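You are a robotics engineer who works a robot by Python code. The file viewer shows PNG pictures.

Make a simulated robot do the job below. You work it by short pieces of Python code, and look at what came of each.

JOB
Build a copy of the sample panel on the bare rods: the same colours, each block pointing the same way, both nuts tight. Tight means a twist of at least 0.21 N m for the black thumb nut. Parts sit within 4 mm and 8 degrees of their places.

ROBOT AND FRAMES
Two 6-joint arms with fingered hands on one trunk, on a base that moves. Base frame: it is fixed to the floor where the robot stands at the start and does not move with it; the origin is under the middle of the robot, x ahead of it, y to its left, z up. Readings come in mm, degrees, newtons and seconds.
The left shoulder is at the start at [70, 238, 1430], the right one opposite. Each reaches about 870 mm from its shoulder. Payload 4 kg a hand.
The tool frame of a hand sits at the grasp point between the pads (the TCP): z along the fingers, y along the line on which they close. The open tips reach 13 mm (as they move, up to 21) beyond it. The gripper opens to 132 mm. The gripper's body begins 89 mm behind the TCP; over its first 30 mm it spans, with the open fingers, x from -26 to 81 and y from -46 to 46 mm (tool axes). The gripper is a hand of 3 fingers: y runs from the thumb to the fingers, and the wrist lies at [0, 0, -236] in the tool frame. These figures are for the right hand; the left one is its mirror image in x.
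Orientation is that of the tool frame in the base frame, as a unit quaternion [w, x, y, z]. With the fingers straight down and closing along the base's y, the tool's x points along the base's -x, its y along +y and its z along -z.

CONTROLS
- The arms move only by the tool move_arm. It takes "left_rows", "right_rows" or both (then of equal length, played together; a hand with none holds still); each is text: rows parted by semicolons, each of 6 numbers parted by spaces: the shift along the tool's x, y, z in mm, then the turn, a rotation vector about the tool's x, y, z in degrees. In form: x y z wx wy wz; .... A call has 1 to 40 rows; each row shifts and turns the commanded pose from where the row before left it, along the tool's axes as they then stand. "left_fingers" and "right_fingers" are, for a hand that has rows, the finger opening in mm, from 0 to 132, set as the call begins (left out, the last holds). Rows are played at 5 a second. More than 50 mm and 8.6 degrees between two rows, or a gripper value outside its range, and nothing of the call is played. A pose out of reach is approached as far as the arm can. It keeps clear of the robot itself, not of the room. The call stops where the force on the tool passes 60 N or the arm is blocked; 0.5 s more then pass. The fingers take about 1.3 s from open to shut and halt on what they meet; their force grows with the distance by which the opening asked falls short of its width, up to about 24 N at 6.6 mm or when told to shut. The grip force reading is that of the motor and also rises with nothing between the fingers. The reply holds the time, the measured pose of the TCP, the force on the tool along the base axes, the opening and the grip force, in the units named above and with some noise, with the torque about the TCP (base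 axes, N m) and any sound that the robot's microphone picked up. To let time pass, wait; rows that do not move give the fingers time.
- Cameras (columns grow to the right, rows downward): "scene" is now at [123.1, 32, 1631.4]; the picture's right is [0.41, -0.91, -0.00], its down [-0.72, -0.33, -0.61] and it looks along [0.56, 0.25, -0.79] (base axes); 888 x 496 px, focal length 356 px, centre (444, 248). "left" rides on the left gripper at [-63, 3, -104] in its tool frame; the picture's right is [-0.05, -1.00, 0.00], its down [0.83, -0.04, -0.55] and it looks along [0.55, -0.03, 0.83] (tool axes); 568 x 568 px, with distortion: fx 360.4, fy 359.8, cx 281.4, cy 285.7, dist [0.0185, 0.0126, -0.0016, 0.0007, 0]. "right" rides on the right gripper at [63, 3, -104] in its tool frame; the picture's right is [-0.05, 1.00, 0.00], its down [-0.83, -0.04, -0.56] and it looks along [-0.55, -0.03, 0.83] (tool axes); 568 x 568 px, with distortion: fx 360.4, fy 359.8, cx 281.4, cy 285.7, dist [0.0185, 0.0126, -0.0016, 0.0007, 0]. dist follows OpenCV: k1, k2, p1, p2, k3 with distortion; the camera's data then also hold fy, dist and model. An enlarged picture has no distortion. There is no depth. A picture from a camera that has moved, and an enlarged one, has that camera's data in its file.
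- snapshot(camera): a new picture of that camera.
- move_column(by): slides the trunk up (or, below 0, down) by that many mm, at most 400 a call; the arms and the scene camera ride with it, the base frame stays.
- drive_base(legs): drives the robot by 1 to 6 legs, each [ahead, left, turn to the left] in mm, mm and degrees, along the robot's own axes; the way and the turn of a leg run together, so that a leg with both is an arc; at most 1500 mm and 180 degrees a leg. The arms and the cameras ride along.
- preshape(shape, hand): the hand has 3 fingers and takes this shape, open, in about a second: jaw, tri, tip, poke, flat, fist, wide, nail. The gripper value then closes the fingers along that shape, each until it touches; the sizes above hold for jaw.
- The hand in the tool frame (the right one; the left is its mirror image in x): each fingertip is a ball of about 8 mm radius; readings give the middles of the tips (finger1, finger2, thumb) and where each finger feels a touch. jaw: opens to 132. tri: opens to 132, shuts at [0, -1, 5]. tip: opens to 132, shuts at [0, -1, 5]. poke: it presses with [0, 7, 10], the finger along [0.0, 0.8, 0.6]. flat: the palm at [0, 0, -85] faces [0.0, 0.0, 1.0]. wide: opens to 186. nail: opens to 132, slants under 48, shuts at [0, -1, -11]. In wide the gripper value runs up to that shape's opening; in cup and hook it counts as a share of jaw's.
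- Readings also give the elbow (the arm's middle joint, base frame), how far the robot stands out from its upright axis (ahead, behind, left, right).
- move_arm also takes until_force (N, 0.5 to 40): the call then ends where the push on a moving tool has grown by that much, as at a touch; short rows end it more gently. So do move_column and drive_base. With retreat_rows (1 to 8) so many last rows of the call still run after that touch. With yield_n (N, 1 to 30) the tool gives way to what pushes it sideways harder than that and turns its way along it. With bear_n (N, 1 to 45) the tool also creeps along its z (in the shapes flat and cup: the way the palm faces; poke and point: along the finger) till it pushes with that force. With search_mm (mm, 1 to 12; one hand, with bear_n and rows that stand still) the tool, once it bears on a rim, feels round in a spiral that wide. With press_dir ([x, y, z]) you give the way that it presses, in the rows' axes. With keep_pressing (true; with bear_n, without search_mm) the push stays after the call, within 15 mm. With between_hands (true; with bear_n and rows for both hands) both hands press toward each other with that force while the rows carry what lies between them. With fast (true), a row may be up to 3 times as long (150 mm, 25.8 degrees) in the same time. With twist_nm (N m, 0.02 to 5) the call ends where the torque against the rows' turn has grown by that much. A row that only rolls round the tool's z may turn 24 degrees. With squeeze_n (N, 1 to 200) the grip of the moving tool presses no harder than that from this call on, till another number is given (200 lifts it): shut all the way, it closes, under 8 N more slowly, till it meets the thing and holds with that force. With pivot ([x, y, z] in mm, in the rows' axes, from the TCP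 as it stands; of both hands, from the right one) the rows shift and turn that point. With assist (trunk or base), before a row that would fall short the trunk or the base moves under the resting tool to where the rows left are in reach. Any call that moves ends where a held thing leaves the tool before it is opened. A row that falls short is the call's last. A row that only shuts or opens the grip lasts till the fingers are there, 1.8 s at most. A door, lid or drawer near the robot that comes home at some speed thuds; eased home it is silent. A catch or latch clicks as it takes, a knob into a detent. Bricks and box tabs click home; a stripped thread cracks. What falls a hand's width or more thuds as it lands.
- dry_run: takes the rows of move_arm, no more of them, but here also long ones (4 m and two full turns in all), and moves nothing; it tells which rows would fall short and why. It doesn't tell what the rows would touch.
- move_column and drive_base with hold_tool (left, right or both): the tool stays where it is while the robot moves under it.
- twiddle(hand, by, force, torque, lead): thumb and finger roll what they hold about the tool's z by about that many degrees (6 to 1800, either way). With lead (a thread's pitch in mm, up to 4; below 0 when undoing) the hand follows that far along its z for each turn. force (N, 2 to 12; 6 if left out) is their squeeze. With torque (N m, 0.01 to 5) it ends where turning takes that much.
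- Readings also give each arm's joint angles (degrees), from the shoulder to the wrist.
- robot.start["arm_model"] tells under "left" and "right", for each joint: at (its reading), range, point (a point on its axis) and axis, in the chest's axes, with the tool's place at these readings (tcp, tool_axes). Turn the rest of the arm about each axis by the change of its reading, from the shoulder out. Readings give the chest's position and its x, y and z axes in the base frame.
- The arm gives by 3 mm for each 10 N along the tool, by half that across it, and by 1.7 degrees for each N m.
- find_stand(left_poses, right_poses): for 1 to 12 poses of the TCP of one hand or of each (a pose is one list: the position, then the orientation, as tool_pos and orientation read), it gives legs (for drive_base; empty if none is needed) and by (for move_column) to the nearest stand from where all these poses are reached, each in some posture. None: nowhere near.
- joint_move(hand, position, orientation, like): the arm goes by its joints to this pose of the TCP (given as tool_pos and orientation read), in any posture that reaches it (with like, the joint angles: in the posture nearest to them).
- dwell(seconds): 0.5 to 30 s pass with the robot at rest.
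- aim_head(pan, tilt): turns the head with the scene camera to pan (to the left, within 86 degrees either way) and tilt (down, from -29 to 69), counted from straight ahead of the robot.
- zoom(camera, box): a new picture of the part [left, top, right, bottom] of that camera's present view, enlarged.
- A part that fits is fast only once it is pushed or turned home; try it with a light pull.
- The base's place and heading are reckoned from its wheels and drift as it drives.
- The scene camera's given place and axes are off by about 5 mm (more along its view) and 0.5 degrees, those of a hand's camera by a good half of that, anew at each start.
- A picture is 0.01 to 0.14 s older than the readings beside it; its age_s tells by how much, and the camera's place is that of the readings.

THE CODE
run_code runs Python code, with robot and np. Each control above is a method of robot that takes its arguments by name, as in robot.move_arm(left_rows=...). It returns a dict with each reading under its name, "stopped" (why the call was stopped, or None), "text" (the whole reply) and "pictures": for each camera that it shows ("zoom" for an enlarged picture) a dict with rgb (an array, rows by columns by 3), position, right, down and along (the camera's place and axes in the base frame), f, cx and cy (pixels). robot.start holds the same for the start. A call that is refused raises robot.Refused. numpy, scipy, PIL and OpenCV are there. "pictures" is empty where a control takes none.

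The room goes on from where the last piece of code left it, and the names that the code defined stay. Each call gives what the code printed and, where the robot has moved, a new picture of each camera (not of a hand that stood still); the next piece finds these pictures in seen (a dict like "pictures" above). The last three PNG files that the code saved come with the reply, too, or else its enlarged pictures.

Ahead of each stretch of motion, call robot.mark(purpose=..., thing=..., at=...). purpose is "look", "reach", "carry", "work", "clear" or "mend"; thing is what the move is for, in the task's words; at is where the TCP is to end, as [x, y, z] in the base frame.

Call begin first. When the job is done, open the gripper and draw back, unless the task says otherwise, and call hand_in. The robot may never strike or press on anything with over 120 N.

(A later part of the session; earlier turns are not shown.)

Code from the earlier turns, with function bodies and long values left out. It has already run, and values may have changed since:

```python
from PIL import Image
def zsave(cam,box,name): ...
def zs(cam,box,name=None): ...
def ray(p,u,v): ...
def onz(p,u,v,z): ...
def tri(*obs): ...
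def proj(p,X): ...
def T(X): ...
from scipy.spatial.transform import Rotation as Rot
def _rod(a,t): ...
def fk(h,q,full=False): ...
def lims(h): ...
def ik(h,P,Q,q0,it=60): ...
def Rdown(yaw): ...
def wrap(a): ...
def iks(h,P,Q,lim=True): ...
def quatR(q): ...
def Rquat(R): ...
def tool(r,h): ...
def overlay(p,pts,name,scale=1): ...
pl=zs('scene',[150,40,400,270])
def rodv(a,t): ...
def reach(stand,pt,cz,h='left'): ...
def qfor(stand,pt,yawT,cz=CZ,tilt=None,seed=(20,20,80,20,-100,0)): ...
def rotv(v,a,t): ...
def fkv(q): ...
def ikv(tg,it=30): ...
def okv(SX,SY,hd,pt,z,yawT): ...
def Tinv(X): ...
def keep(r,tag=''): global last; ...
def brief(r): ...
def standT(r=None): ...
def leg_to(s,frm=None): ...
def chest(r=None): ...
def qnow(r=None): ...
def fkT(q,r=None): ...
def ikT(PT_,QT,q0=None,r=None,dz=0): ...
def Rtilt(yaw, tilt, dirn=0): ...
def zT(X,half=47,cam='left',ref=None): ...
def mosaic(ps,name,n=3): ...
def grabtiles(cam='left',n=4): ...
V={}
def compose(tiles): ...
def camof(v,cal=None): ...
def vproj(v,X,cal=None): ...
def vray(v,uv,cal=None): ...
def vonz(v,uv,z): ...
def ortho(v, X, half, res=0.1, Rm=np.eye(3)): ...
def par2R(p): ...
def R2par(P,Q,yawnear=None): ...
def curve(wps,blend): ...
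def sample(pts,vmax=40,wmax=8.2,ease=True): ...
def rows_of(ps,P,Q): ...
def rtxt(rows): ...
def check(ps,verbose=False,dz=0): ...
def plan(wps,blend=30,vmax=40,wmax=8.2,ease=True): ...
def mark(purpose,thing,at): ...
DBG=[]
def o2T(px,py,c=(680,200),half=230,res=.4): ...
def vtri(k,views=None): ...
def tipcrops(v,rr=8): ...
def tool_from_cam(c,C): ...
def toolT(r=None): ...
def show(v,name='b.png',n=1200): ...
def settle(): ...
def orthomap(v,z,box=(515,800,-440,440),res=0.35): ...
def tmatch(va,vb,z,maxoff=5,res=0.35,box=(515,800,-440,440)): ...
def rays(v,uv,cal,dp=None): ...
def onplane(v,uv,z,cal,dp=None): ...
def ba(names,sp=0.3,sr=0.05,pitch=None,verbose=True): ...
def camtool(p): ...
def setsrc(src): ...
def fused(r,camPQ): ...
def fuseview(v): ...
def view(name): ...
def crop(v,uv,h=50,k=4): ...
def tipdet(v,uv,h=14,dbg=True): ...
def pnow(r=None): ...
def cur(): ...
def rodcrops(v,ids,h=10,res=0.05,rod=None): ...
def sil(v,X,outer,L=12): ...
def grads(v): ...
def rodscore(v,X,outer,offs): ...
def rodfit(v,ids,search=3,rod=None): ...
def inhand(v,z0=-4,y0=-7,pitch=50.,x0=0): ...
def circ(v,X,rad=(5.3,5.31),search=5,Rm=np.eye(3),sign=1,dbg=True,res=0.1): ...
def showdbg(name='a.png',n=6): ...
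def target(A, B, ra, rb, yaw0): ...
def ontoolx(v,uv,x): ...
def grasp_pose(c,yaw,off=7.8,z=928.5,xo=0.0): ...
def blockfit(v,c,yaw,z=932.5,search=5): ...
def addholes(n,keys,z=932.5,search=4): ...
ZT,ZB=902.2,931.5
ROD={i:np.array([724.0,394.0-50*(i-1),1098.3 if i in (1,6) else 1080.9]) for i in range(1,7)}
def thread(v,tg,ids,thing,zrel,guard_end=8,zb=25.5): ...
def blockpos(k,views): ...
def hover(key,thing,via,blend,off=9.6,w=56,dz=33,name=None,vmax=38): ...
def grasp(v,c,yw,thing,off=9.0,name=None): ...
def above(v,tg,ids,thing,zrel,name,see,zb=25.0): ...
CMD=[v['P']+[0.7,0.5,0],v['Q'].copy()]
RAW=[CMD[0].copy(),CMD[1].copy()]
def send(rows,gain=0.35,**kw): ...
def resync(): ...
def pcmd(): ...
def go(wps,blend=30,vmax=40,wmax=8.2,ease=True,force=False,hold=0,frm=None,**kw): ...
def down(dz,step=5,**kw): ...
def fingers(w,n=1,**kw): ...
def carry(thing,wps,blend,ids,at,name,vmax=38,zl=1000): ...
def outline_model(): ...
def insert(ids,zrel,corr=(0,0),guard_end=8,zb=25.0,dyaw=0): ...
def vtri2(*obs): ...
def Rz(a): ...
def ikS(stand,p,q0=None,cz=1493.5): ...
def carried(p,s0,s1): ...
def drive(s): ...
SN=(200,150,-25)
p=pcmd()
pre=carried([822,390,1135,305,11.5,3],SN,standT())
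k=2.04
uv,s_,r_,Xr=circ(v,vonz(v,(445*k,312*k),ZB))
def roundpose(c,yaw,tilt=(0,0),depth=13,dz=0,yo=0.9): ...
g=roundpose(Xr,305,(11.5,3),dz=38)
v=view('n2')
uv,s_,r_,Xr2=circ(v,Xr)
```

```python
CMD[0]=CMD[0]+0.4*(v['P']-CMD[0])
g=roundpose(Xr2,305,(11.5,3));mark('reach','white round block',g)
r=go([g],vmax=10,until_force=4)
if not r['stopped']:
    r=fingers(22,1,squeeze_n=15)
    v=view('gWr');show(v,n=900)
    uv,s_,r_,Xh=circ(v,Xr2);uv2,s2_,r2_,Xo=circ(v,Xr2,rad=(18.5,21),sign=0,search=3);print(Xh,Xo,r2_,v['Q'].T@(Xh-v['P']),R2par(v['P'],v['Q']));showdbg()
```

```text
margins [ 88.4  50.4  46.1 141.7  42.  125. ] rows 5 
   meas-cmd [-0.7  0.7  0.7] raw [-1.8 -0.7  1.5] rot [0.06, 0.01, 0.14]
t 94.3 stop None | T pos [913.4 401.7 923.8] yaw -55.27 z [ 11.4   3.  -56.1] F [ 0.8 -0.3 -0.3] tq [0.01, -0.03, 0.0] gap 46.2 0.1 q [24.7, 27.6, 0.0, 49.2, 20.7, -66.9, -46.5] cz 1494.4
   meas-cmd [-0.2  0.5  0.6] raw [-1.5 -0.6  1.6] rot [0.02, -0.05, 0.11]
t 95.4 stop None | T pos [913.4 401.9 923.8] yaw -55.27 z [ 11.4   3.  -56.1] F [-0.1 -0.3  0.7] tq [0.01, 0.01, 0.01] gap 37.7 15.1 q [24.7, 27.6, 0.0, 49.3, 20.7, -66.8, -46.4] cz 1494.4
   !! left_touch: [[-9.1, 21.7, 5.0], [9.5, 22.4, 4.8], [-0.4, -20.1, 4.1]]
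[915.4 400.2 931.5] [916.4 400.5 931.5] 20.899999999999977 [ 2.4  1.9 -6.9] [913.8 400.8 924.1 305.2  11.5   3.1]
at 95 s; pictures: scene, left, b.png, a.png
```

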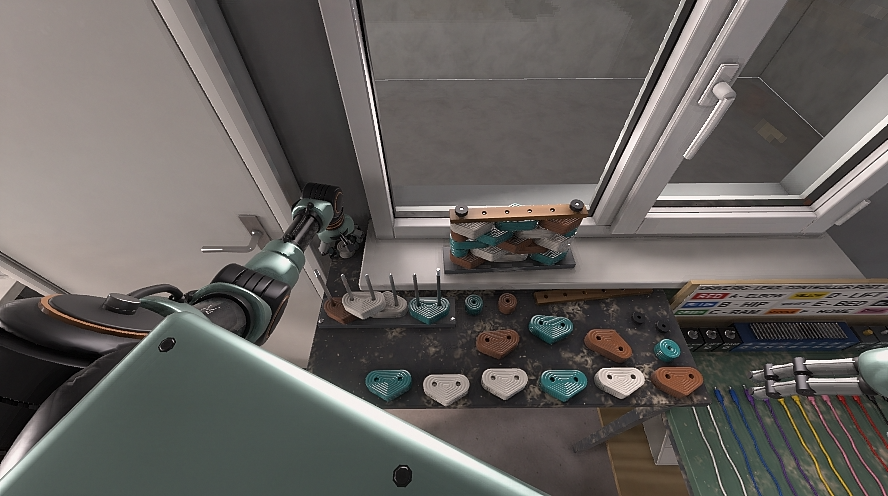

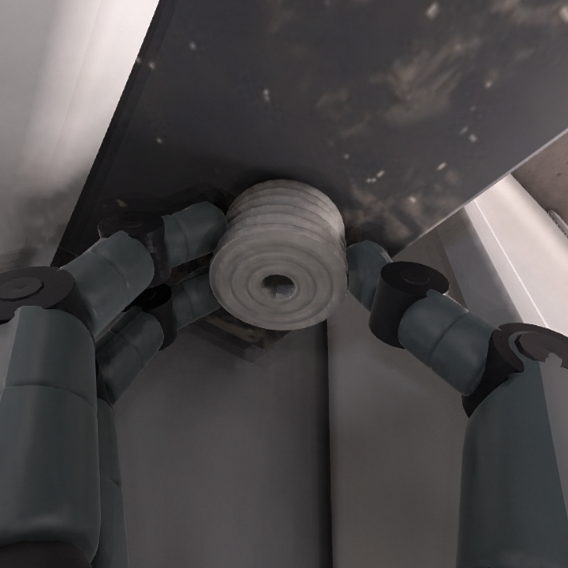

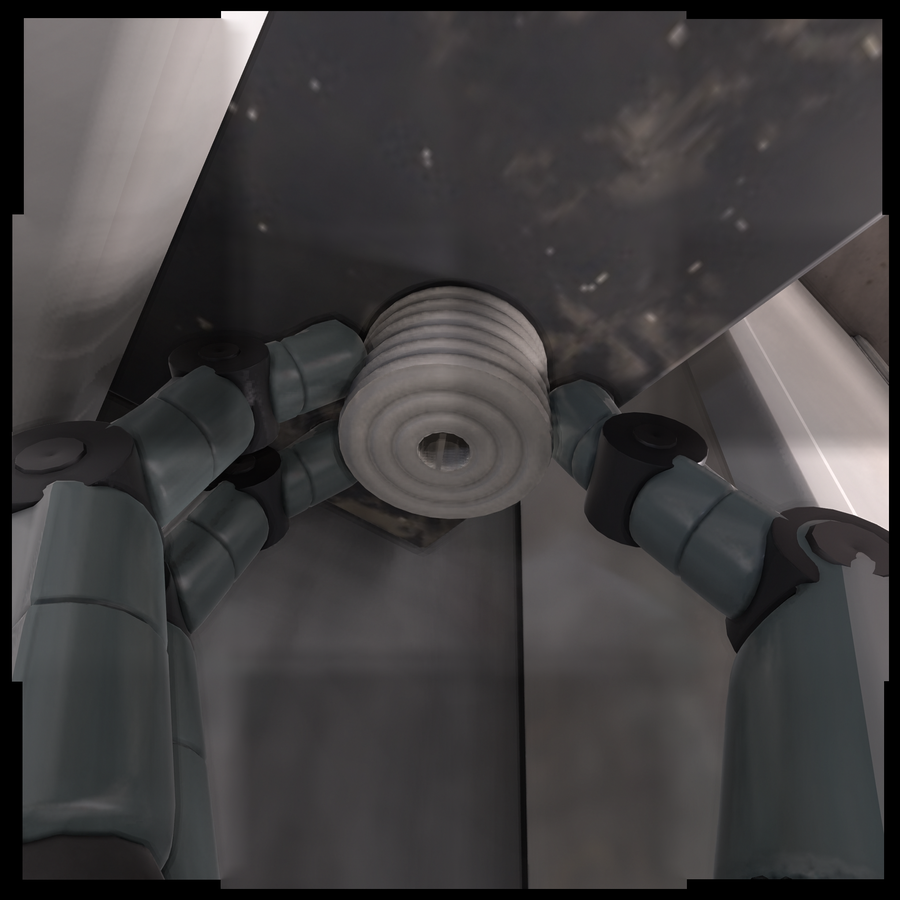

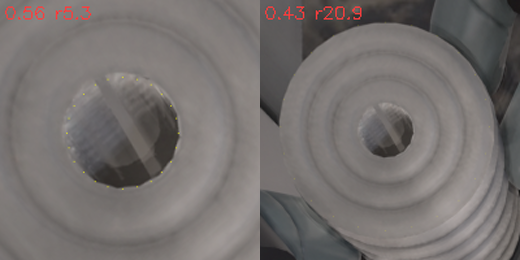

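```python
v=V['gWr'];HW=dict(top=v['Q'].T@((Xo*0.7+Xh*0.3)-v['P']),ax=v['Q'].T@np.array([0,0,-1.]));print(HW)
def heldpose(H,top,yaw):
    # tool pose that holds the part upright with its top centre at 'top'
    Q0=Rdown(yaw);Ra=Rot.align_vectors([[0,0,1.]],[H['ax']])[0].as_matrix();Q=Q0@Ra
    return R2par(np.array(top,float)-Q@H['top'],Q,yaw)
SB=(60,-70,-30)
for sB in [(60,-70,-30),(50,-60,-32),(55,-80,-32)]:
    print(sB)
    for nm,p in [('via',heldpose(HW,[702,98,1140],212)),('rod6',heldpose(HW,[724,144,1135],212)),('rod6 low',heldpose(HW,[724,144,1020],212)),
       ('Tr1',[741,62,923,200]),('Br',[742,-19,923,200]),('rod1',[724,394,1128,215]),('rod1 low',[724,394,1014,215]),('B3',[636,-231,923,328]),('(4,5)Bk',[732,219,1110,360]),('T3',[671,-114,923,173]),('(1,2)Bk',[732,369,1128,360]),('(1,2)Bk low',[732,369,1014,360]),
       ('W3',[549,4,923,180]),('(5,6)F',[716,169,1128,180]),('B2',[637,9,923,186]),('(3,4)F',[716,269,1110,180]),('(3,4)F low',[716,269,1000,180]),('W4',[548,-238,923,180]),('T4',[545,-118,923,180])]:
        q,e,el,wr=ikS(sB,p);print('  ',nm,q.round(0),round(e,1))
F=heldpose(HW,[702,98,1140],212);print(F,carried(F,SB,standT()))
```

```text
{'top': array([ 3.1,  2.2, -6.7]), 'ax': array([-0.2, -0.1,  1. ])}
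(60, -70, -30)
   via [   7.   56.   96.   65.  -92. -112.] 0.0
   rod6 [   6.   61.   88.   70.  -88. -119.] 0.0
   rod6 low [   7.   47.   75.   57.  -81. -130.] 0.1
   Tr1 [  26.   23.   50.   21.  -80. -145.] 0.0
   Br [  33.   15.   44.   12.  -78. -141.] 0.0
   rod1 [ -37.   97.   62.  115.  -61. -148.] 0.0
   rod1 low [   9.   60.   44.   62.  -76. -155.] 0.1
   B3 [ 35.  -9.  43.  -8. -78.   5.] 0.0
   (4,5)Bk [  9.  59.  81.  58. -94.  22.] 0.0
   T3 [  26.    3.   58.    3.  -84. -159.] 0.0
   (1,2)Bk [ -5.  78.  64.  81. -80.   4.] 0.0
   (1,2)Bk low [ 11.  58.  47.  59. -77.  -7.] 0.0
   W3 [  -6.   13.   98.   13.  -92. -148.] 0.1
   (5,6)F [  11.   56.   89.   56. -100. -151.] 0.0
   B2 [   8.   17.   80.   16.  -89. -147.] 0.0
   (3,4)F [  -5.   72.   81.   73.  -83. -159.] 0.1
   (3,4)F low [   4.   54.   67.   55.  -80. -169.] 0.0
   W4 [  18.  -17.   66.  -17.  -85. -143.] 0.0
   T4 [   4.   -6.   87.   -6.  -92. -150.] 0.0
(50, -60, -32)
   via [   6.   59.   95.   67.  -90. -111.] 0.0
   rod6 [   5.   63.   87.   72.  -86. -118.] 0.0
   rod6 low [   7.   48.   74.   58.  -80. -129.] 0.0
   Tr1 [  27.   24.   49.   22.  -79. -144.] 0.1
   Br [  35.   16.   41.   14.  -77. -140.] 0.0
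   rod1 [ -27.   90.   61.  104.  -67. -145.] 0.8
   rod1 low [   8.   61.   43.   64.  -75. -155.] 0.0
   B3 [ 37.  -7.  39.  -6. -77.   6.] 0.0
   (4,5)Bk [  8.  61.  80.  61. -93.  23.] 0.0
   T3 [  27.    5.   56.    4.  -84. -158.] 0.0
   (1,2)Bk [-11.  81.  63.  87. -76.   5.] 0.1
   (1,2)Bk low [  9.  59.  46.  61. -77.  -6.] 0.0
   W3 [  -5.   14.   97.   14.  -91. -146.] 0.1
   (5,6)F [   9.   58.   88.   58.  -99. -149.] 0.0
   B2 [   9.   18.   79.   18.  -88. -145.] 0.0
   (3,4)F [  -8.   76.   80.   77.  -79. -158.] 0.0
   (3,4)F low [   2.   55.   66.   57.  -79. -168.] 0.0
   W4 [  20.  -15.   64.  -14.  -85. -141.] 0.0
   T4 [   6.   -4.   86.   -4.  -92. -148.] 0.0
(55, -80, -32)
   via [   0.   66.   96.   74.  -84. -111.] 0.0
   rod6 [  -1.   69.   88.   78.  -80. -119.] 0.0
   rod6 low [   3.   52.   74.   62.  -78. -130.] 0.0
   Tr1 [  24.   27.   51.   25.  -79. -145.] 0.0
   Br [  31.   18.   46.   16.  -79. -141.] 0.0
   rod1 [ -32.   92.   57.  110.  -65. -149.] 3.6
   rod1 low [   8.   62.   39.   65.  -74. -158.] 0.0
   B3 [ 32.  -6.  48.  -5. -81.   4.] 0.0
   (4,5)Bk [  3.  66.  80.  66. -89.  23.] 0.0
   T3 [  24.    6.   61.    6.  -85. -158.] 0.0
   (1,2)Bk [-34.  94.  61. 111. -63.  -1.] 0.0
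   (1,2)Bk low [  9.  61.  43.  63. -75.  -9.] 0.1
   W3 [  -8.   18.   99.   17.  -90. -145.] 0.0
   (5,6)F [   4.   64.   89.   64.  -94. -149.] 0.0
   B2 [   6.   21.   81.   21.  -88. -145.] 0.0
   (3,4)F [ -19.   84.   80.   88.  -70. -159.] 0.0
   (3,4)F low [  -0.   58.   65.   60.  -77. -169.] 0.0
   W4 [  17.  -14.   70.  -14.  -87. -143.] 0.0
   T4 [   3.   -2.   89.   -2.  -92. -148.] 0.0
[ 702.5  100.3 1132.6  212.     2.4  -11.7] [ 826.4  378.8 1132.6  216.9    3.4  -11.4]
at 95 s; pictures: none, as the robot has not moved
```

```python
tests=[('via',heldpose(HW,[702,98,1140],212)),('Tr1',[741,62,923,200]),('Br',[742,-19,923,200]),('rod1',[724,394,1128,225]),('rod1 low',[724,394,1014,225]),('B3',[636,-231,923,328]),('T3',[671,-114,923,173]),('(1,2)Bk',[732,369,1128,360]),('(1,2)Bk low',[732,369,1014,360]),
       ('(5,6)F',[716,169,1128,180]),('(3,4)F low',[716,269,1000,180]),('W4',[548,-238,923,180]),('W4h',[548,-238,1000,180])]
out=[]
for hd in (-26,-29,-32,-35):
    for X in (15,30,45,60):
        for Y in (-70,-50,-30,-10):
            m_=[]
            for nm,p in tests:
                q,e,el,wr=ikS((X,Y,hd),p);m_.append(min(-99 if e>1 else 99,(80-q[1])/2,q[1]+23,(q[2]-15)/2,q[4]+115,q[5]+172))
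            out.append((min(m_),tests[int(np.argmin(m_))][0],(X,Y,hd)))
for o in sorted(out,reverse=True)[:8]: print(o)
sB=sorted(out,reverse=True)[0][2]
for nm,p in tests: print(nm,ikS(sB,p)[0].round(0))
```

```text
(np.float64(1.2134987617506567), 'rod1', (60, -70, -29))
(np.float64(1.0070989672575479), '(3,4)F low', (30, -50, -32))
(np.float64(-0.05550782257092379), 'W4h', (60, -50, -29))
(np.float64(-0.5862798306667001), 'B3', (45, -50, -29))
(np.float64(-0.664992352992158), '(3,4)F low', (45, -70, -29))
(np.float64(-1.4643539257140787), '(3,4)F low', (30, -70, -32))
(np.float64(-1.57229681525979), 'W4h', (60, -70, -26))
(np.float64(-3.294399473727367), '(3,4)F low', (45, -70, -26))
via [  10.   53.   95.   62.  -95. -113.]
Tr1 [  28.   22.   49.   19.  -79. -145.]
Br [  35.   13.   42.   11.  -78. -141.]
rod1 [  -5.   78.   61.   81.  -80. -134.]
rod1 low [  12.   58.   43.   59.  -77. -146.]
B3 [ 36. -10.  40.  -8. -77.   5.]
T3 [  27.    2.   57.    2.  -84. -159.]
(1,2)Bk [  1.  74.  64.  75. -84.   4.]
(1,2)Bk low [ 13.  57.  46.  56. -78.  -7.]
(5,6)F [  13.   53.   89.   53. -103. -152.]
(3,4)F low [   6.   52.   66.   52.  -82. -170.]
W4 [  19.  -18.   64.  -17.  -85. -143.]
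W4h [  18.  -22.   79.  -21.  -98. -147.]
at 95 s; pictures: none, as the robot has not moved
```

```python
SB=(42,-55,-31)
for nm,p in tests: print(nm,ikS(SB,p)[0].round(0))
F=heldpose(HW,[700,98,1142],214);pre=carried(F,SB,standT());print(pre)
p=pcmd()
mark('carry','white round block',[724,144,1014])
r=go([[p[0]-1,p[1],968,*p[3:]],[845,392,1060,292,11,0],pre],blend=[20,45],vmax=30)
v=view('n3')
Xp=v['P']+v['Q']@HW['top'];Rm=v['Q']@Rot.align_vectors([HW['ax']],[[0,0,1.]])[0].as_matrix()@np.diag([1,-1,-1.])
o=circ(v,Xp,rad=(19.5,21.5),sign=0,search=4,Rm=Rm);print(v['Q'].T@(o[3]-v['P']),o[2]);o=circ(v,Xp,search=4,Rm=Rm);print(v['Q'].T@(o[3]-v['P']));showdbg()
```

```text
via [  11.   53.   93.   62.  -95. -114.]
Tr1 [  32.   22.   43.   20.  -77. -146.]
Br [  40.   14.   33.   11.  -74. -142.]
rod1 [  -2.   76.   59.   79.  -81. -135.]
rod1 low [  15.   58.   40.   57.  -77. -146.]
B3 [ 43.  -8.  29.  -6. -73.   6.]
T3 [  31.    3.   51.    3.  -82. -158.]
(1,2)Bk [  4.  73.  61.  73. -85.   3.]
(1,2)Bk low [ 16.  56.  43.  55. -78.  -8.]
(5,6)F [  15.   53.   86.   52. -103. -153.]
(3,4)F low [   8.   52.   63.   52.  -81. -170.]
W4 [  23.  -16.   60.  -15.  -84. -141.]
W4h [  22.  -19.   75.  -17.  -98. -144.]
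[ 839.8  376.4 1134.6  219.9    4.   -11.3]
margins [ 73.2  51.5  49.9 101.5  21.4  60.8] rows 15 
   meas-cmd [-2.2  0.3  1.4] raw [-3.8 -0.9  2.4] rot [0.04, -0.05, -0.06]
t 98.9 stop None | T pos [ 838.2  376.4 1136.4] yaw -140.52 z [  4.  -11.1 -56.1] F [-0.2  0.1 -0.1] tq [0.02, -0.02, 0.03] gap 37.1 15.5 q [9.9, 54.7, 0.0, 94.4, 63.2, -93.4, -110.5] cz 1494.4
   !! left_touch: [[-9.0, 22.6, 5.3], [9.5, 21.7, 3.3], [0.1, -20.1, 4.2]]
[ 2.6  2.  -6.9] 21.44999999999998
[ 2.6  2.  -6.9]
at 99 s; pictures: scene, left, a.png
```

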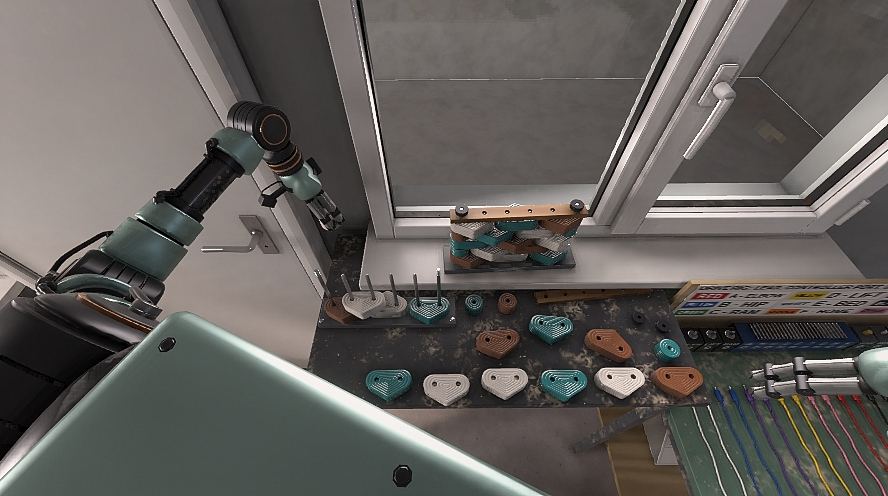

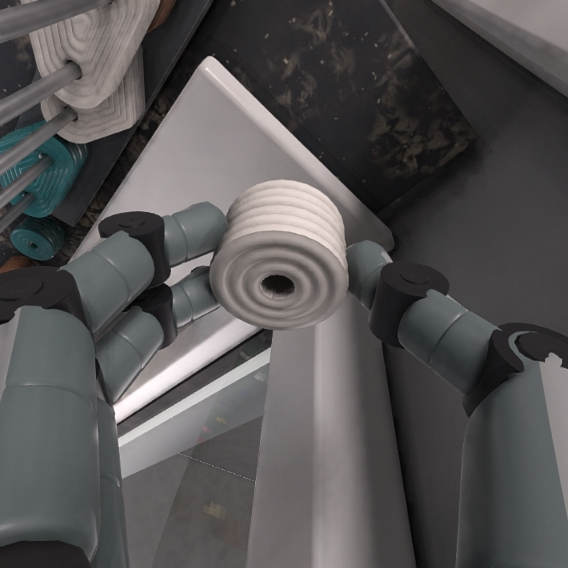

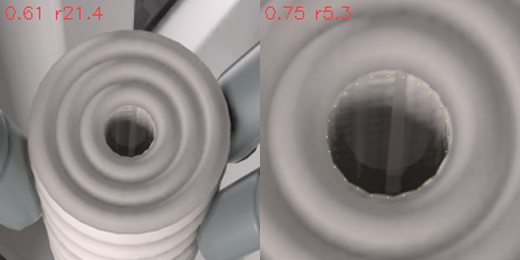

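```python
HW['top']=np.array([2.8,2.05,-6.85])
r=drive(SB)
v=view('h5');show(v,n=1000)
def reg(v,refs,maxoff=12,box=(505,800,-440,440)):
    # shift of this view's frame against the reference views' frame, from the table's texture
    Pa,Pb=[],[]
    for n in refs:
        off=V[n].get('off',np.zeros(3))
        for m in tmatch(V[n],v,ZT,maxoff,box=box): Pa.append(unshift(m[2],off));Pb.append(m[3])
    Pa,Pb=np.array(Pa)[:,:2],np.array(Pb)[:,:2];d=Pb-Pa;ok=np.linalg.norm(d-np.median(d,0),axis=1)<3
    for it in range(3):
        rel=Pa[ok]-[724,269];J=np.zeros((2*len(rel),3));J[0::2,0]=1;J[1::2,1]=1;J[0::2,2]=-rel[:,1]/57.3;J[1::2,2]=rel[:,0]/57.3
        o=np.linalg.lstsq(np.r_[J,[[0,0,2.]]],np.r_[d[ok].ravel(),0],rcond=None)[0]
        e=d-(o[:2]+np.c_[-(Pa[:,1]-269),Pa[:,0]-724]*o[2]/57.3);ok=np.linalg.norm(e,axis=1)<1.5
    print('reg',np.round(o,2).tolist(),'n',ok.sum(),'of',len(ok),'sd',e[ok].std(0),'at',Pa[ok].mean(0))
    return o
def shift(X,o):
    X=np.array(X,float);return Rz(o[2])@(X-[724,269,0])+[724+o[0],269+o[1],0]
def unshift(X,o):
    X=np.array(X,float);return Rz(-o[2])@(X-[724+o[0],269+o[1],0])+[724,269,0]
ROD0={i:X.copy() for i,X in ROD.items()}
OFF=reg(v,['v1','v2','v3','a3']);ROD={i:shift(X,OFF) for i,X in ROD0.items()};rf=rodfit(v,[6]);showdbg();print(R2par(v['P'],v['Q']))
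```

```text
leg [ -41.8 -259.5   -5.9]
t 101.4 stop None | T pos [ 700.5  102.7 1136. ] yaw -146.15 z [  3.  -11.4 -56.1] F [-1.  -0.8 -1.6] tq [0.0, 0.0, 0.01] gap 37.1 14.8 q [9.9, 54.7, 0.0, 94.4, 63.2, -93.3, -110.3] cz 1493.8
stand [ 47.4 -53.3 -30.8]
   !! left_touch: [[-9.3, 21.4, 4.9], [10.2, 21.7, 4.0], [0.7, -20.0, 4.1]]
reg [1.97, -2.1, -0.17] n 201 of 219 sd [0.5 0.3] at [662.4  -7.4]
rod 6 [ 724.8  142.2 1098.3] d [-0.8, 0.3] score 0.43
[ 699.8  102.7 1136.4  214.3    3.1  -11.5]
at 101 s; pictures: scene, right, left, b.png, a.png
```

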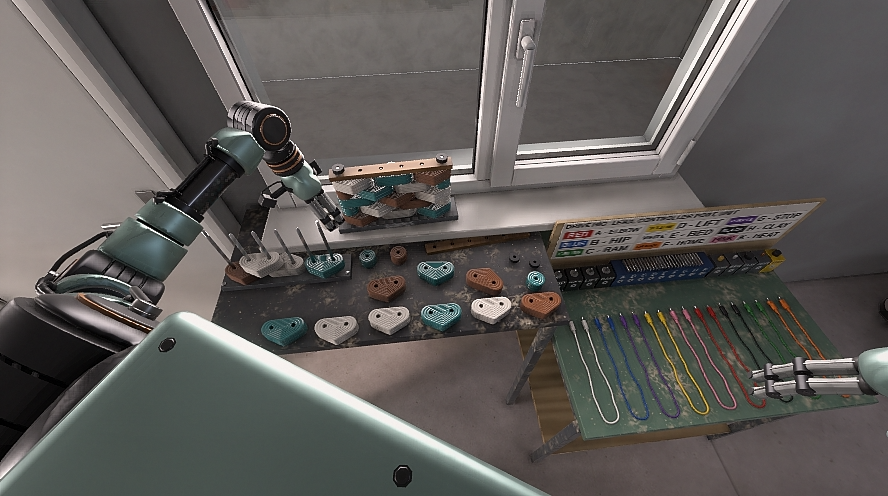

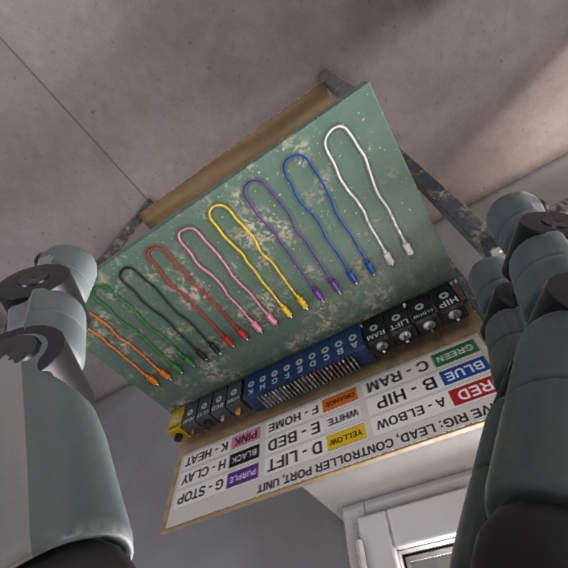

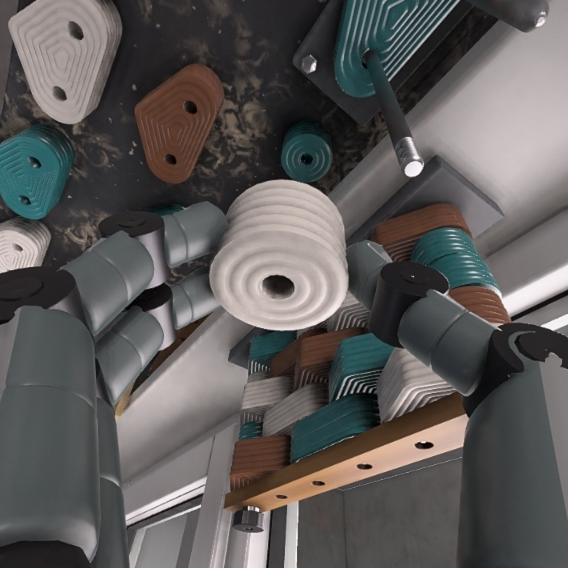

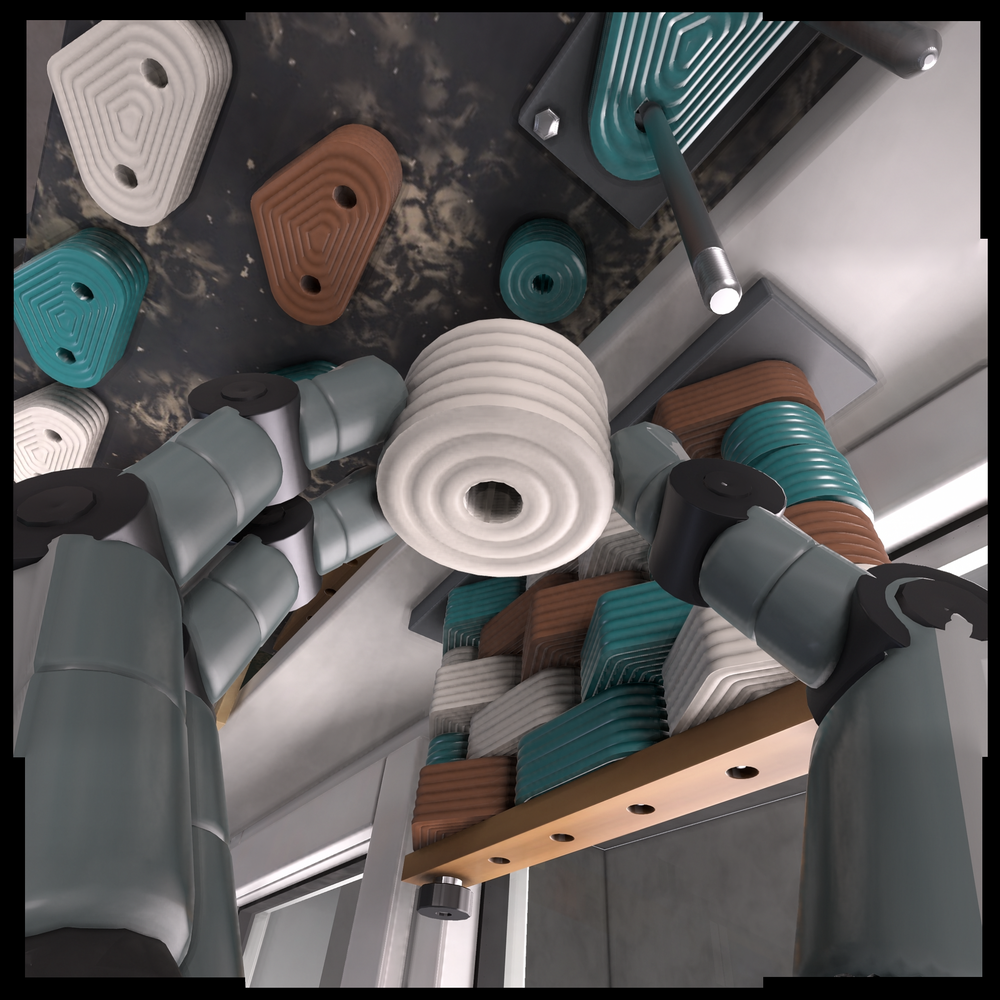

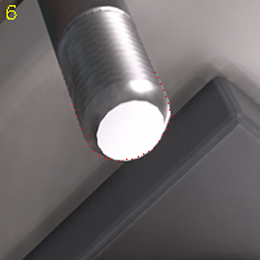

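```python
V['h5']['off']=OFF.copy()
t6=rf[6]
pa=heldpose(HW,[t6[0],t6[1],t6[2]+29.3+6],214);print(pa)
pe=heldpose(HW,[t6[0],t6[1],1024],214);Qe=par2R(pe)
for i in (4,5,6): print(i,Qe.T@(ROD[i]-pe[:3]))
mark('carry','white round block',pe)
r=go([pa],vmax=25)
v2=view('a5');o=reg(v2,['h5'],5);print(R2par(v2['P'],v2['Q']),pcmd());rodfit(v2,[5]);showdbg()
```

```text
[ 725.3  144.2 1126.2  214.     2.8  -11.6]
4 [-66.2 -49.8 -82.5]
5 [-25.8 -22.1 -72.5]
6 [ 17.9   6.9 -79.4]
margins [76.3 78.1 52.4 99.2 22.5 52.9] rows 3 
   meas-cmd [ 3.2 -0.2 -2.1] raw [ 3.2 -0.2 -2.1] rot [-0.04, -0.03, 0.26]
t 103.1 stop None | T pos [ 728.8  144.1 1123.2] yaw -146.17 z [  2.9 -11.5 -56.1] F [ 0.1  0.5 -1.7] tq [0.03, -0.03, -0.01] gap 37.1 14.6 q [11.8, 56.1, 0.0, 84.9, 64.3, -91.0, -118.5] cz 1493.5
   !! left_touch: [[-8.6, 22.4, 4.8], [9.7, 22.8, 3.4], [0.4, -19.6, 4.6]]
reg [1.61, -1.67, -0.2] n 77 of 86 sd [0.2 0.1] at [663.5   4.1]
[ 728.4  144.  1124.1  214.3    2.9  -11.6] [ 726.4  144.2 1125.5  214.1    2.9  -11.6]
rod 5 [ 725.1  192.1 1080.9] d [-0.6, 0.15] score 0.57
at 103 s; pictures: scene, left, a.png
```

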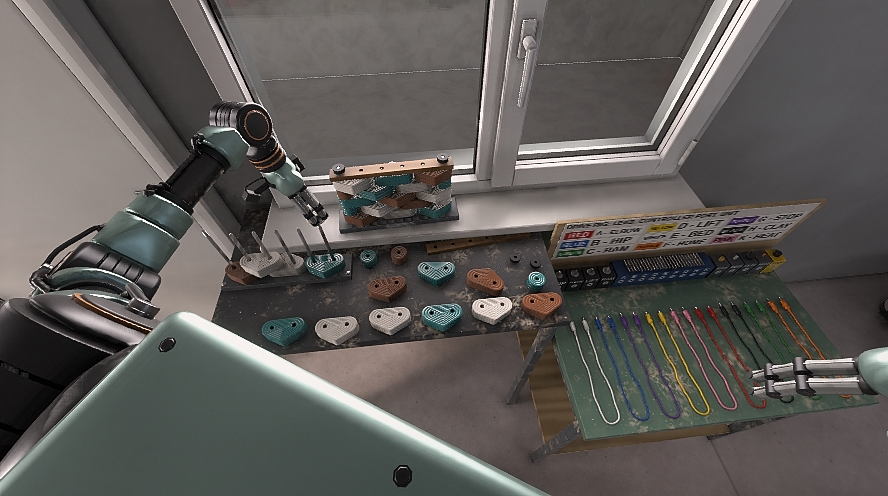

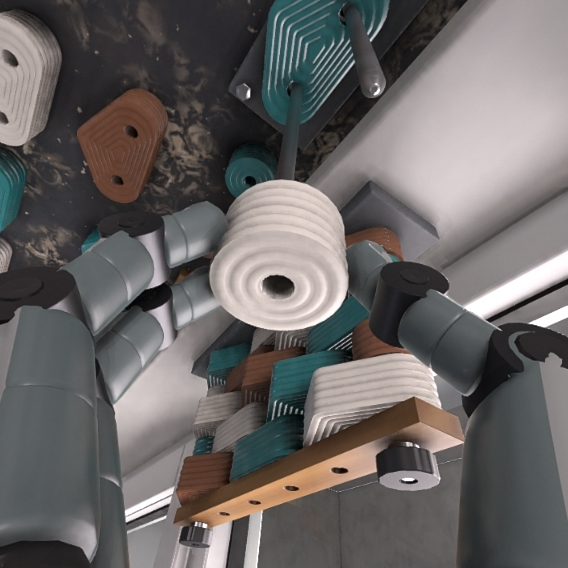

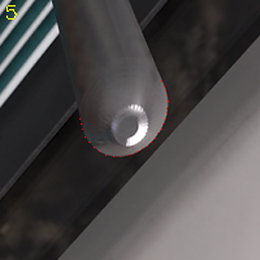

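```python
def drive(s):
    s0=standT();leg=leg_to(s);print('leg',np.round(leg,1));P0,Q0=cur()
    r=keep(robot.drive_base(legs=[leg]));settle();P1,Q1=cur();s1=standT()
    R_=Rz(s1[2]-s0[2])
    for S in (CMD,RAW): S[0]=P1+R_@(S[0]-P0);S[1]=Q1@Q0.T@S[1]
    brief(r);print('stand',s1)
    for ln in r['text'].split('\n'):
        if any(w_ in ln.lower() for w_ in ('sound','heard','bump','thud','click','touch','micro')): print('   !!',ln)
    return r
CMD[0]=v2['P']+[0.2,0,0.5]
r=go([[pa[0],pa[1],1124,*pa[3:]]],ease=False)
r=down(16,step=4,until_force=4)
if not r['stopped']:
    r=down(CMD[0][2]-pe[2]-8,step=19);r=down(8,step=4,until_force=3)
    if not r['stopped']:
        mark('clear','white round block',[725,144,1120]);r=fingers(48,2)
```

```text
margins [77.7 78.9 59.  99.8 24.  53.2] rows 1 
   meas-cmd [-1.6  0.9  1. ] raw [ 1.8  0.7 -0.6] rot [-0.02, 0.03, -0.28]
t 103.8 stop None | T pos [ 724.1  144.7 1124. ] yaw -146.68 z [  2.6 -11.5 -56.1] F [ 0.9  0.  -1. ] tq [0.0, 0.0, -0.03] gap 37.1 15.2 q [10.8, 56.8, 0.0, 85.7, 65.2, -90.5, -118.5] cz 1493.5
   !! left_touch: [[-9.0, 22.6, 5.0], [10.0, 22.1, 4.0], [-0.6, -20.4, 4.3]]
   meas-cmd [-0.8  0.8  1.5] raw [2.  0.9 0.2] rot [-0.02, -0.03, -0.16]
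t 105.0 stop None | T pos [ 724.8  145.3 1109.6] yaw -146.68 z [  2.7 -11.5 -56.1] F [ 0.8 -0.9  0. ] tq [0.04, -0.04, -0.01] gap 37.1 14.9 q [9.8, 55.8, 0.0, 84.6, 64.3, -89.0, -119.6] cz 1494.4
   !! left_touch: [[-9.1, 21.4, 4.8], [9.8, 21.2, 3.5], [0.4, -20.4, 3.4]]
   meas-cmd [-1.1  0.4  3.2] raw [1.6 0.5 2. ] rot [-0.03, -0.11, -0.05]
t 106.4 stop None | T pos [ 724.3  144.4 1027.7] yaw -146.41 z [  3.  -11.4 -56.1] F [ 3.8 -3.5  1.4] tq [0.0, -0.02, 0.0] gap 37.3 15.0 q [9.7, 46.8, 0.0, 75.3, 56.0, -82.8, -127.0] cz 1494.1
   !! left_touch: [[-9.0, 20.8, 4.8], [9.9, 21.5, 4.2], [-0.3, -19.8, 4.7]]
   meas-cmd [-1.2  0.4  2.1] raw [1.4 0.6 1.2] rot [-0.05, -0.01, -0.1]
t 107.1 stop None | T pos [ 723.7  144.7 1018.9] yaw -146.54 z [  2.8 -11.6 -56. ] F [ 2.7 -1.8  0.5] tq [-0.01, 0.01, 0.0] gap 37.3 15.0 q [10.1, 45.9, 0.0, 73.9, 55.2, -82.2, -127.9] cz 1494.1
   !! left_touch: [[-9.5, 20.8, 4.7], [10.6, 22.0, 3.8], [-0.1, -19.7, 4.0]]
   meas-cmd [-1.8  1.1  0.7] raw [0.7 1.3 0.1] rot [0.03, 0.06, -0.08]
t 108.3 stop None | T pos [ 723.4  145.7 1016.2] yaw -146.54 z [  2.7 -11.5 -56.1] F [0.1 0.1 0.1] tq [0.0, 0.03, 0.02] gap 46.8 0.0 q [10.1, 45.7, 0.0, 73.6, 55.0, -82.2, -128.1] cz 1494.8
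at 108 s; pictures: scene, left
```

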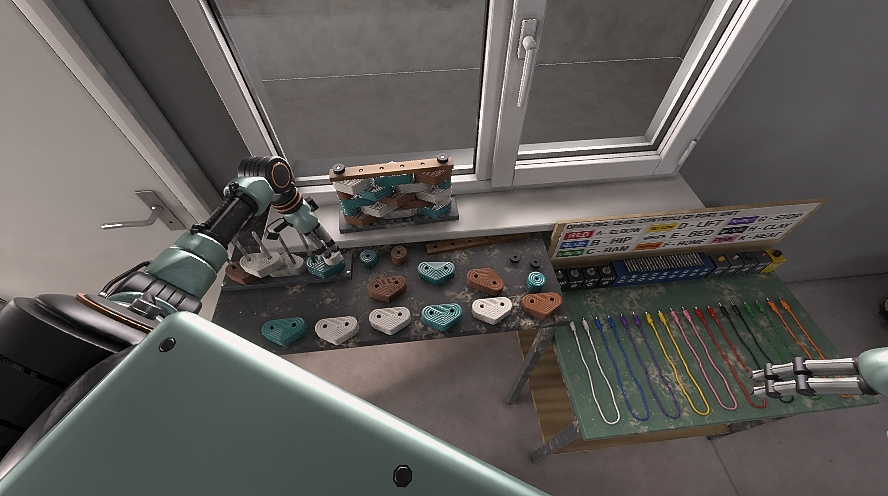

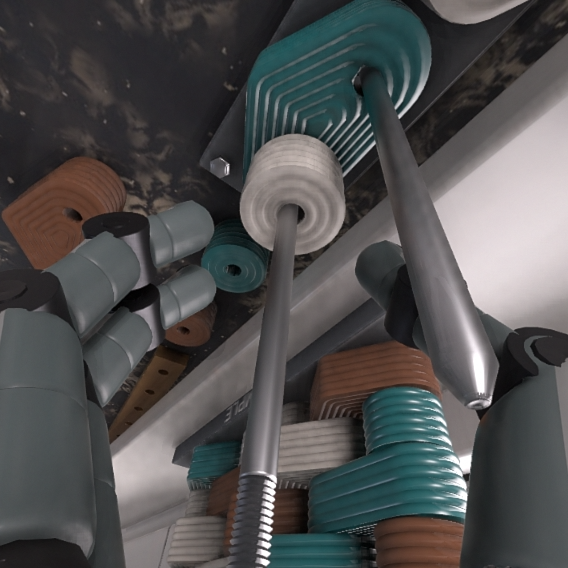

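```python
P0,Q0=tool(robot.start,'left')
def ontool_y(p,u,v_,y=0):
    o,d=ray(p,u,v_);o=Q0.T@(o-P0);d=Q0.T@d;return o+d*(y-o[1])/d[1]
print('thumb tip seen',ontool_y(pl,610,462,-75),'finger',ontool_y(pl,396,396,74))
for uv in [(333,285),(360,268),(398,325),(378,340),(528,165),(528,208),(500,160)]:
    print(uv,ontool_y(pl,*uv,0))
v=view('k5')
print('Tr1',circ(v,shift([741,62,ZB],OFF),search=6)[3],circ(V['h5'],shift([741,62,ZB],OFF),search=6)[3]);showdbg()
k=2.04
print('sample: bar FL top corner',vtri2(('a5',(415*3.52+20,399*3.52+12)),('a5',(415*3.52+21,399*3.52+12))) if False else '')
c_,d_=vray(V['v1'],np.array([1065,925])*1.5)
for nm,a,b in [('base FL',('i1',(760*1.7,841*1.7)),('h1',(838*1.7,743*1.7)))]: print(nm,vtri2(a,b))
Image.fromarray(ortho(V['h5'],[760,30,965],110,0.25)).save('b.png')
```

```text
thumb tip seen [-13.  -75.    7.7] finger [ 0.  74.   4.3]
(333, 285) [  34.7    0.  -137.2]
(360, 268) [  20.     0.  -135.5]
(398, 325) [ 17.7   0.  -99.3]
(378, 340) [  30.4    0.  -100.5]
(528, 165) [ -94.7    0.  -120.8]
(528, 208) [-84.9   0.  -99.9]
(500, 160) [ -77.2    0.  -133.6]
Tr1 [739.2  56.8 931.5] [740.2  57.7 931.5]
sample: bar FL top corner 
base FL (array([807.9, 129.9, 953.1]), array([0., 0.]))
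at 108 s; pictures: a.png, b.png
```

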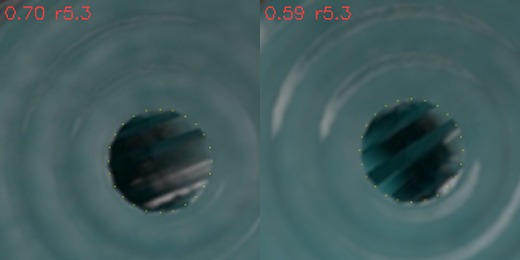

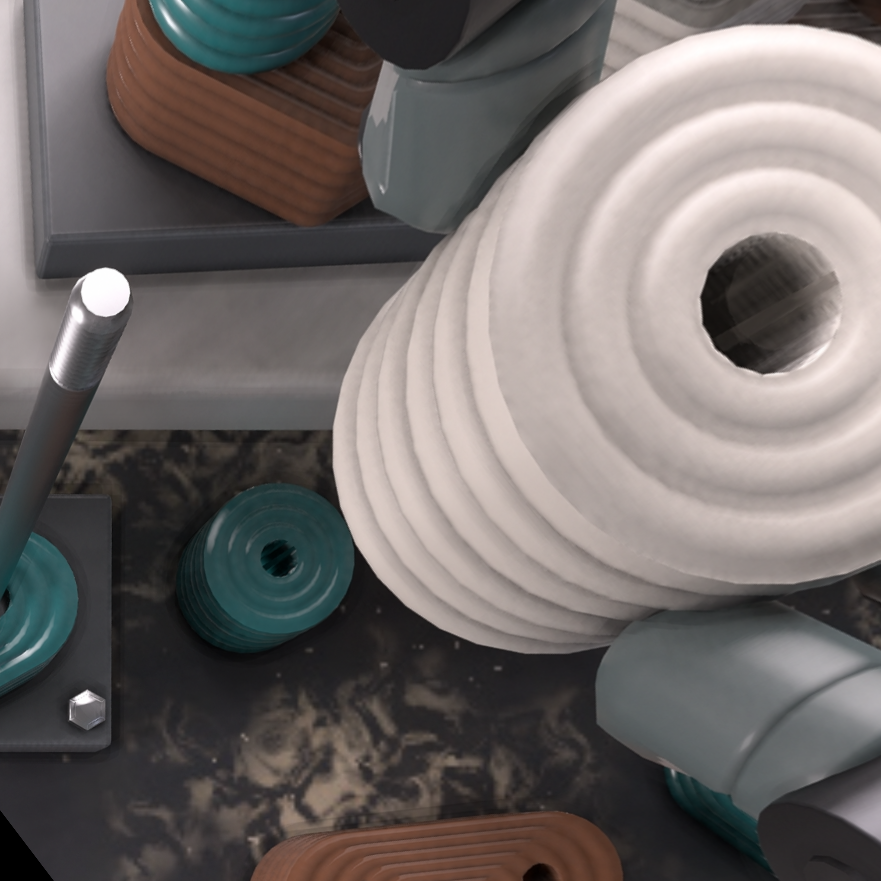

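```python
def roundfit(v,c,search=4):
    o=circ(v,np.r_[c[:2],ZB],rad=(19.8,21.8),sign=0,search=search);h=circ(v,np.r_[c[:2],ZB],search=search)
    print('round outer',o[3],round(o[2],1),'hole',h[3]);return o[3],h[3]
c=np.array([740.5,58,ZB]);g=roundpose(c,250,(5,0),dz=38,yo=1.5)
p=pcmd();mark('clear','white round block',[p[0],p[1],1100]);mark('reach','teal round block',g)
r=go([[p[0],p[1],1112,216,3,-10],[732,70,1090,238,5,-2],[g[0]-2,g[1],1005,250,5,0],g],blend=[25,30,15],vmax=32,left_fingers=48)
v=view('pTr1');Xo,Xh=roundfit(v,c);showdbg();print(R2par(v['P'],v['Q']),g)
```

```text
margins [ 76.6  47.1  58.7 104.6  15.1  45.6] rows 11 
   meas-cmd [-2.4  0.2  1.7] raw [-0.2  0.5  1.2] rot [-0.17, -0.1, 0.13]
t 111.0 stop None | T pos [738.6  60.4 962.7] yaw -109.75 z [  5.1  -0.1 -57.1] F [ 0.6  0.3 -0.4] tq [0.03, -0.01, -0.01] gap 47.4 0.1 q [22.2, 24.7, 0.0, 64.0, 21.2, -83.5, -89.7] cz 1494.8
round outer [739.1  56.1 931.5] 21.3 hole [739.3  56.1 931.5]
[738.2  59.6 963.3 250.1   5.1  -0.2] [np.float64(740.5752992663942), np.float64(59.409538931178865), np.float64(961.525687019898), 250, 5, 0]
at 111 s; pictures: scene, left, a.png
```

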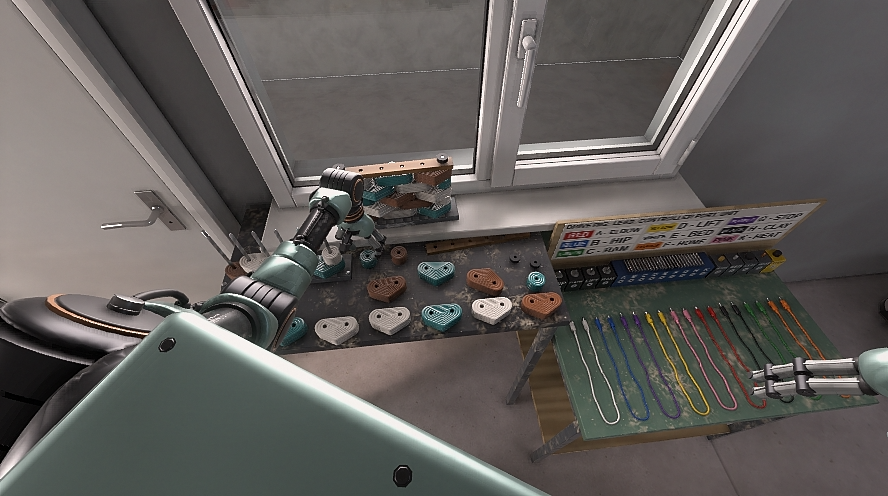

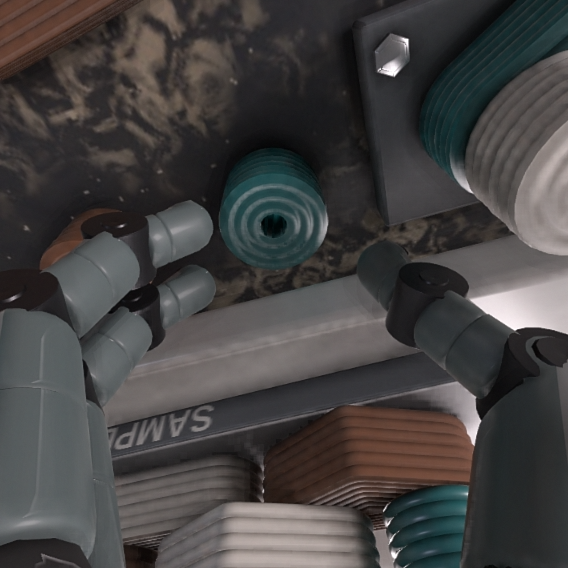

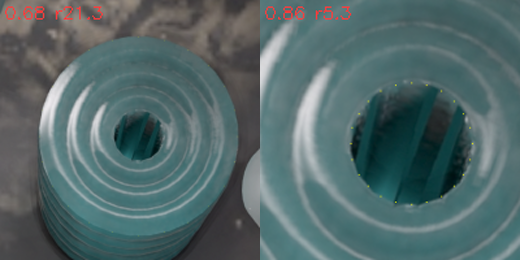

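```python
def grasp_round(v,X,yaw,tilt,thing,name):
    CMD[0]=CMD[0]+0.3*(v['P']-CMD[0])
    g=roundpose(X,yaw,tilt,yo=1.5);mark('reach',thing,g)
    r=go([g],vmax=10,until_force=4)
    if r['stopped']: raise RuntimeError('touch')
    r=fingers(22,1,squeeze_n=15)
    v=view(name);Xo,Xh=roundfit(v,X)
    H=dict(top=v['Q'].T@((Xo+Xh)/2-v['P']),ax=v['Q'].T@np.array([0,0,-1.]));print(H['top']);return H
def checkround(v,H):
    Xp=v['P']+v['Q']@H['top'];Rm=v['Q']@Rot.align_vectors([H['ax']],[[0,0,1.]])[0].as_matrix()@np.diag([1,-1,-1.])
    o=circ(v,Xp,rad=(19.0,22),sign=0,search=5,Rm=Rm);h=circ(v,Xp,search=5,Rm=Rm)
    print('round in hand',v['Q'].T@(o[3]-v['P']),round(o[2],2),v['Q'].T@(h[3]-v['P']),'was',H['top'])
H=grasp_round(v,(Xo+Xh)/2,250,(5,0),'teal round block','gTr1')
OFF=OFF+[-0.6,0.2,0];ROD={i:shift(X,OFF) for i,X in ROD0.items()}
p=pcmd();pa=heldpose(H,ROD[1]+[0,0,29.3+11],340);print(pa)
mark('carry','teal round block',[pa[0],pa[1],1015])
w1=heldpose(H,[722,58,1010],252);w2=heldpose(H,[690,90,1130],268);w3=heldpose(H,[705,290,1140],322)
r=go([[p[0]-1,p[1],965,*p[3:]],w1,w2,w3,pa],blend=[15,25,35,40],vmax=36)
v=view('a6');checkround(v,H);rf=rodfit(v,[2]);showdbg();print(R2par(v['P'],v['Q']))
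```

```text
margins [ 89.3  45.1  50.9 143.6  33.   79.7] rows 5 
   meas-cmd [-0.9 -0.4 -0.2] raw [ 0.1 -0.   0.2] rot [-0.16, -0.07, 0.16]
t 113.2 stop None | T pos [739.1  57.  922.8] yaw -109.75 z [  5.   -0.1 -57.1] F [-0.3  0.3  1. ] tq [0.01, 0.06, -0.01] gap 47.4 0.0 q [24.3, 22.4, 0.0, 54.4, 19.2, -76.1, -91.9] cz 1494.3
   meas-cmd [-0.2  0.3 -0.2] raw [0.5 0.5 0.2] rot [-0.08, -0.05, 0.12]
t 114.2 stop None | T pos [739.3  57.3 922.6] yaw -109.75 z [  5.   -0.1 -57.1] F [ 0.6  0.2 -0.2] tq [-0.01, 0.08, -0.01] gap 38.1 14.8 q [24.3, 22.5, 0.0, 54.4, 19.2, -76.1, -91.9] cz 1494.3
   !! left_touch: [[-9.3, 21.5, 5.3], [8.5, 21.7, 5.0], [0.4, -19.3, 2.6]]
round outer [739.2  56.1 931.5] 21.3 hole [739.3  56.  931.5]
[ 1.7  1.1 -8.2]
[ 724.2  391.6 1130.3  340.     0.1    5.1]
margins [50.8 46.2 46.1 81.6  9.4 81.2] rows 16 
   meas-cmd [ 3.3  1.  -0.9] raw [ 3.3  1.8 -1.5] rot [0.18, 0.18, 0.05]
t 118.0 stop None | T pos [ 727.  393. 1129.] yaw -19.78 z [ -0.1   5.3 -57.1] F [ 0.1  0.7 -0.5] tq [0.0, 0.0, 0.01] gap 37.8 15.1 q [-1.4, 75.7, 0.0, 63.3, 72.6, -82.8, -14.7] cz 1493.9
   !! left_touch: [[-9.6, 20.3, 4.7], [9.7, 22.2, 5.3], [0.3, -19.6, 2.6]]
round in hand [ 1.6  0.9 -8.2] 21.4 [ 1.9  1.  -8.2] was [ 1.7  1.1 -8.2]
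rod 2 [ 724.7  341.3 1080.9] d [-0.9, -0.85] score 0.31
[ 727.5  392.7 1129.4  340.    -0.1    5.3]
at 118 s; pictures: scene, left, a.png
```

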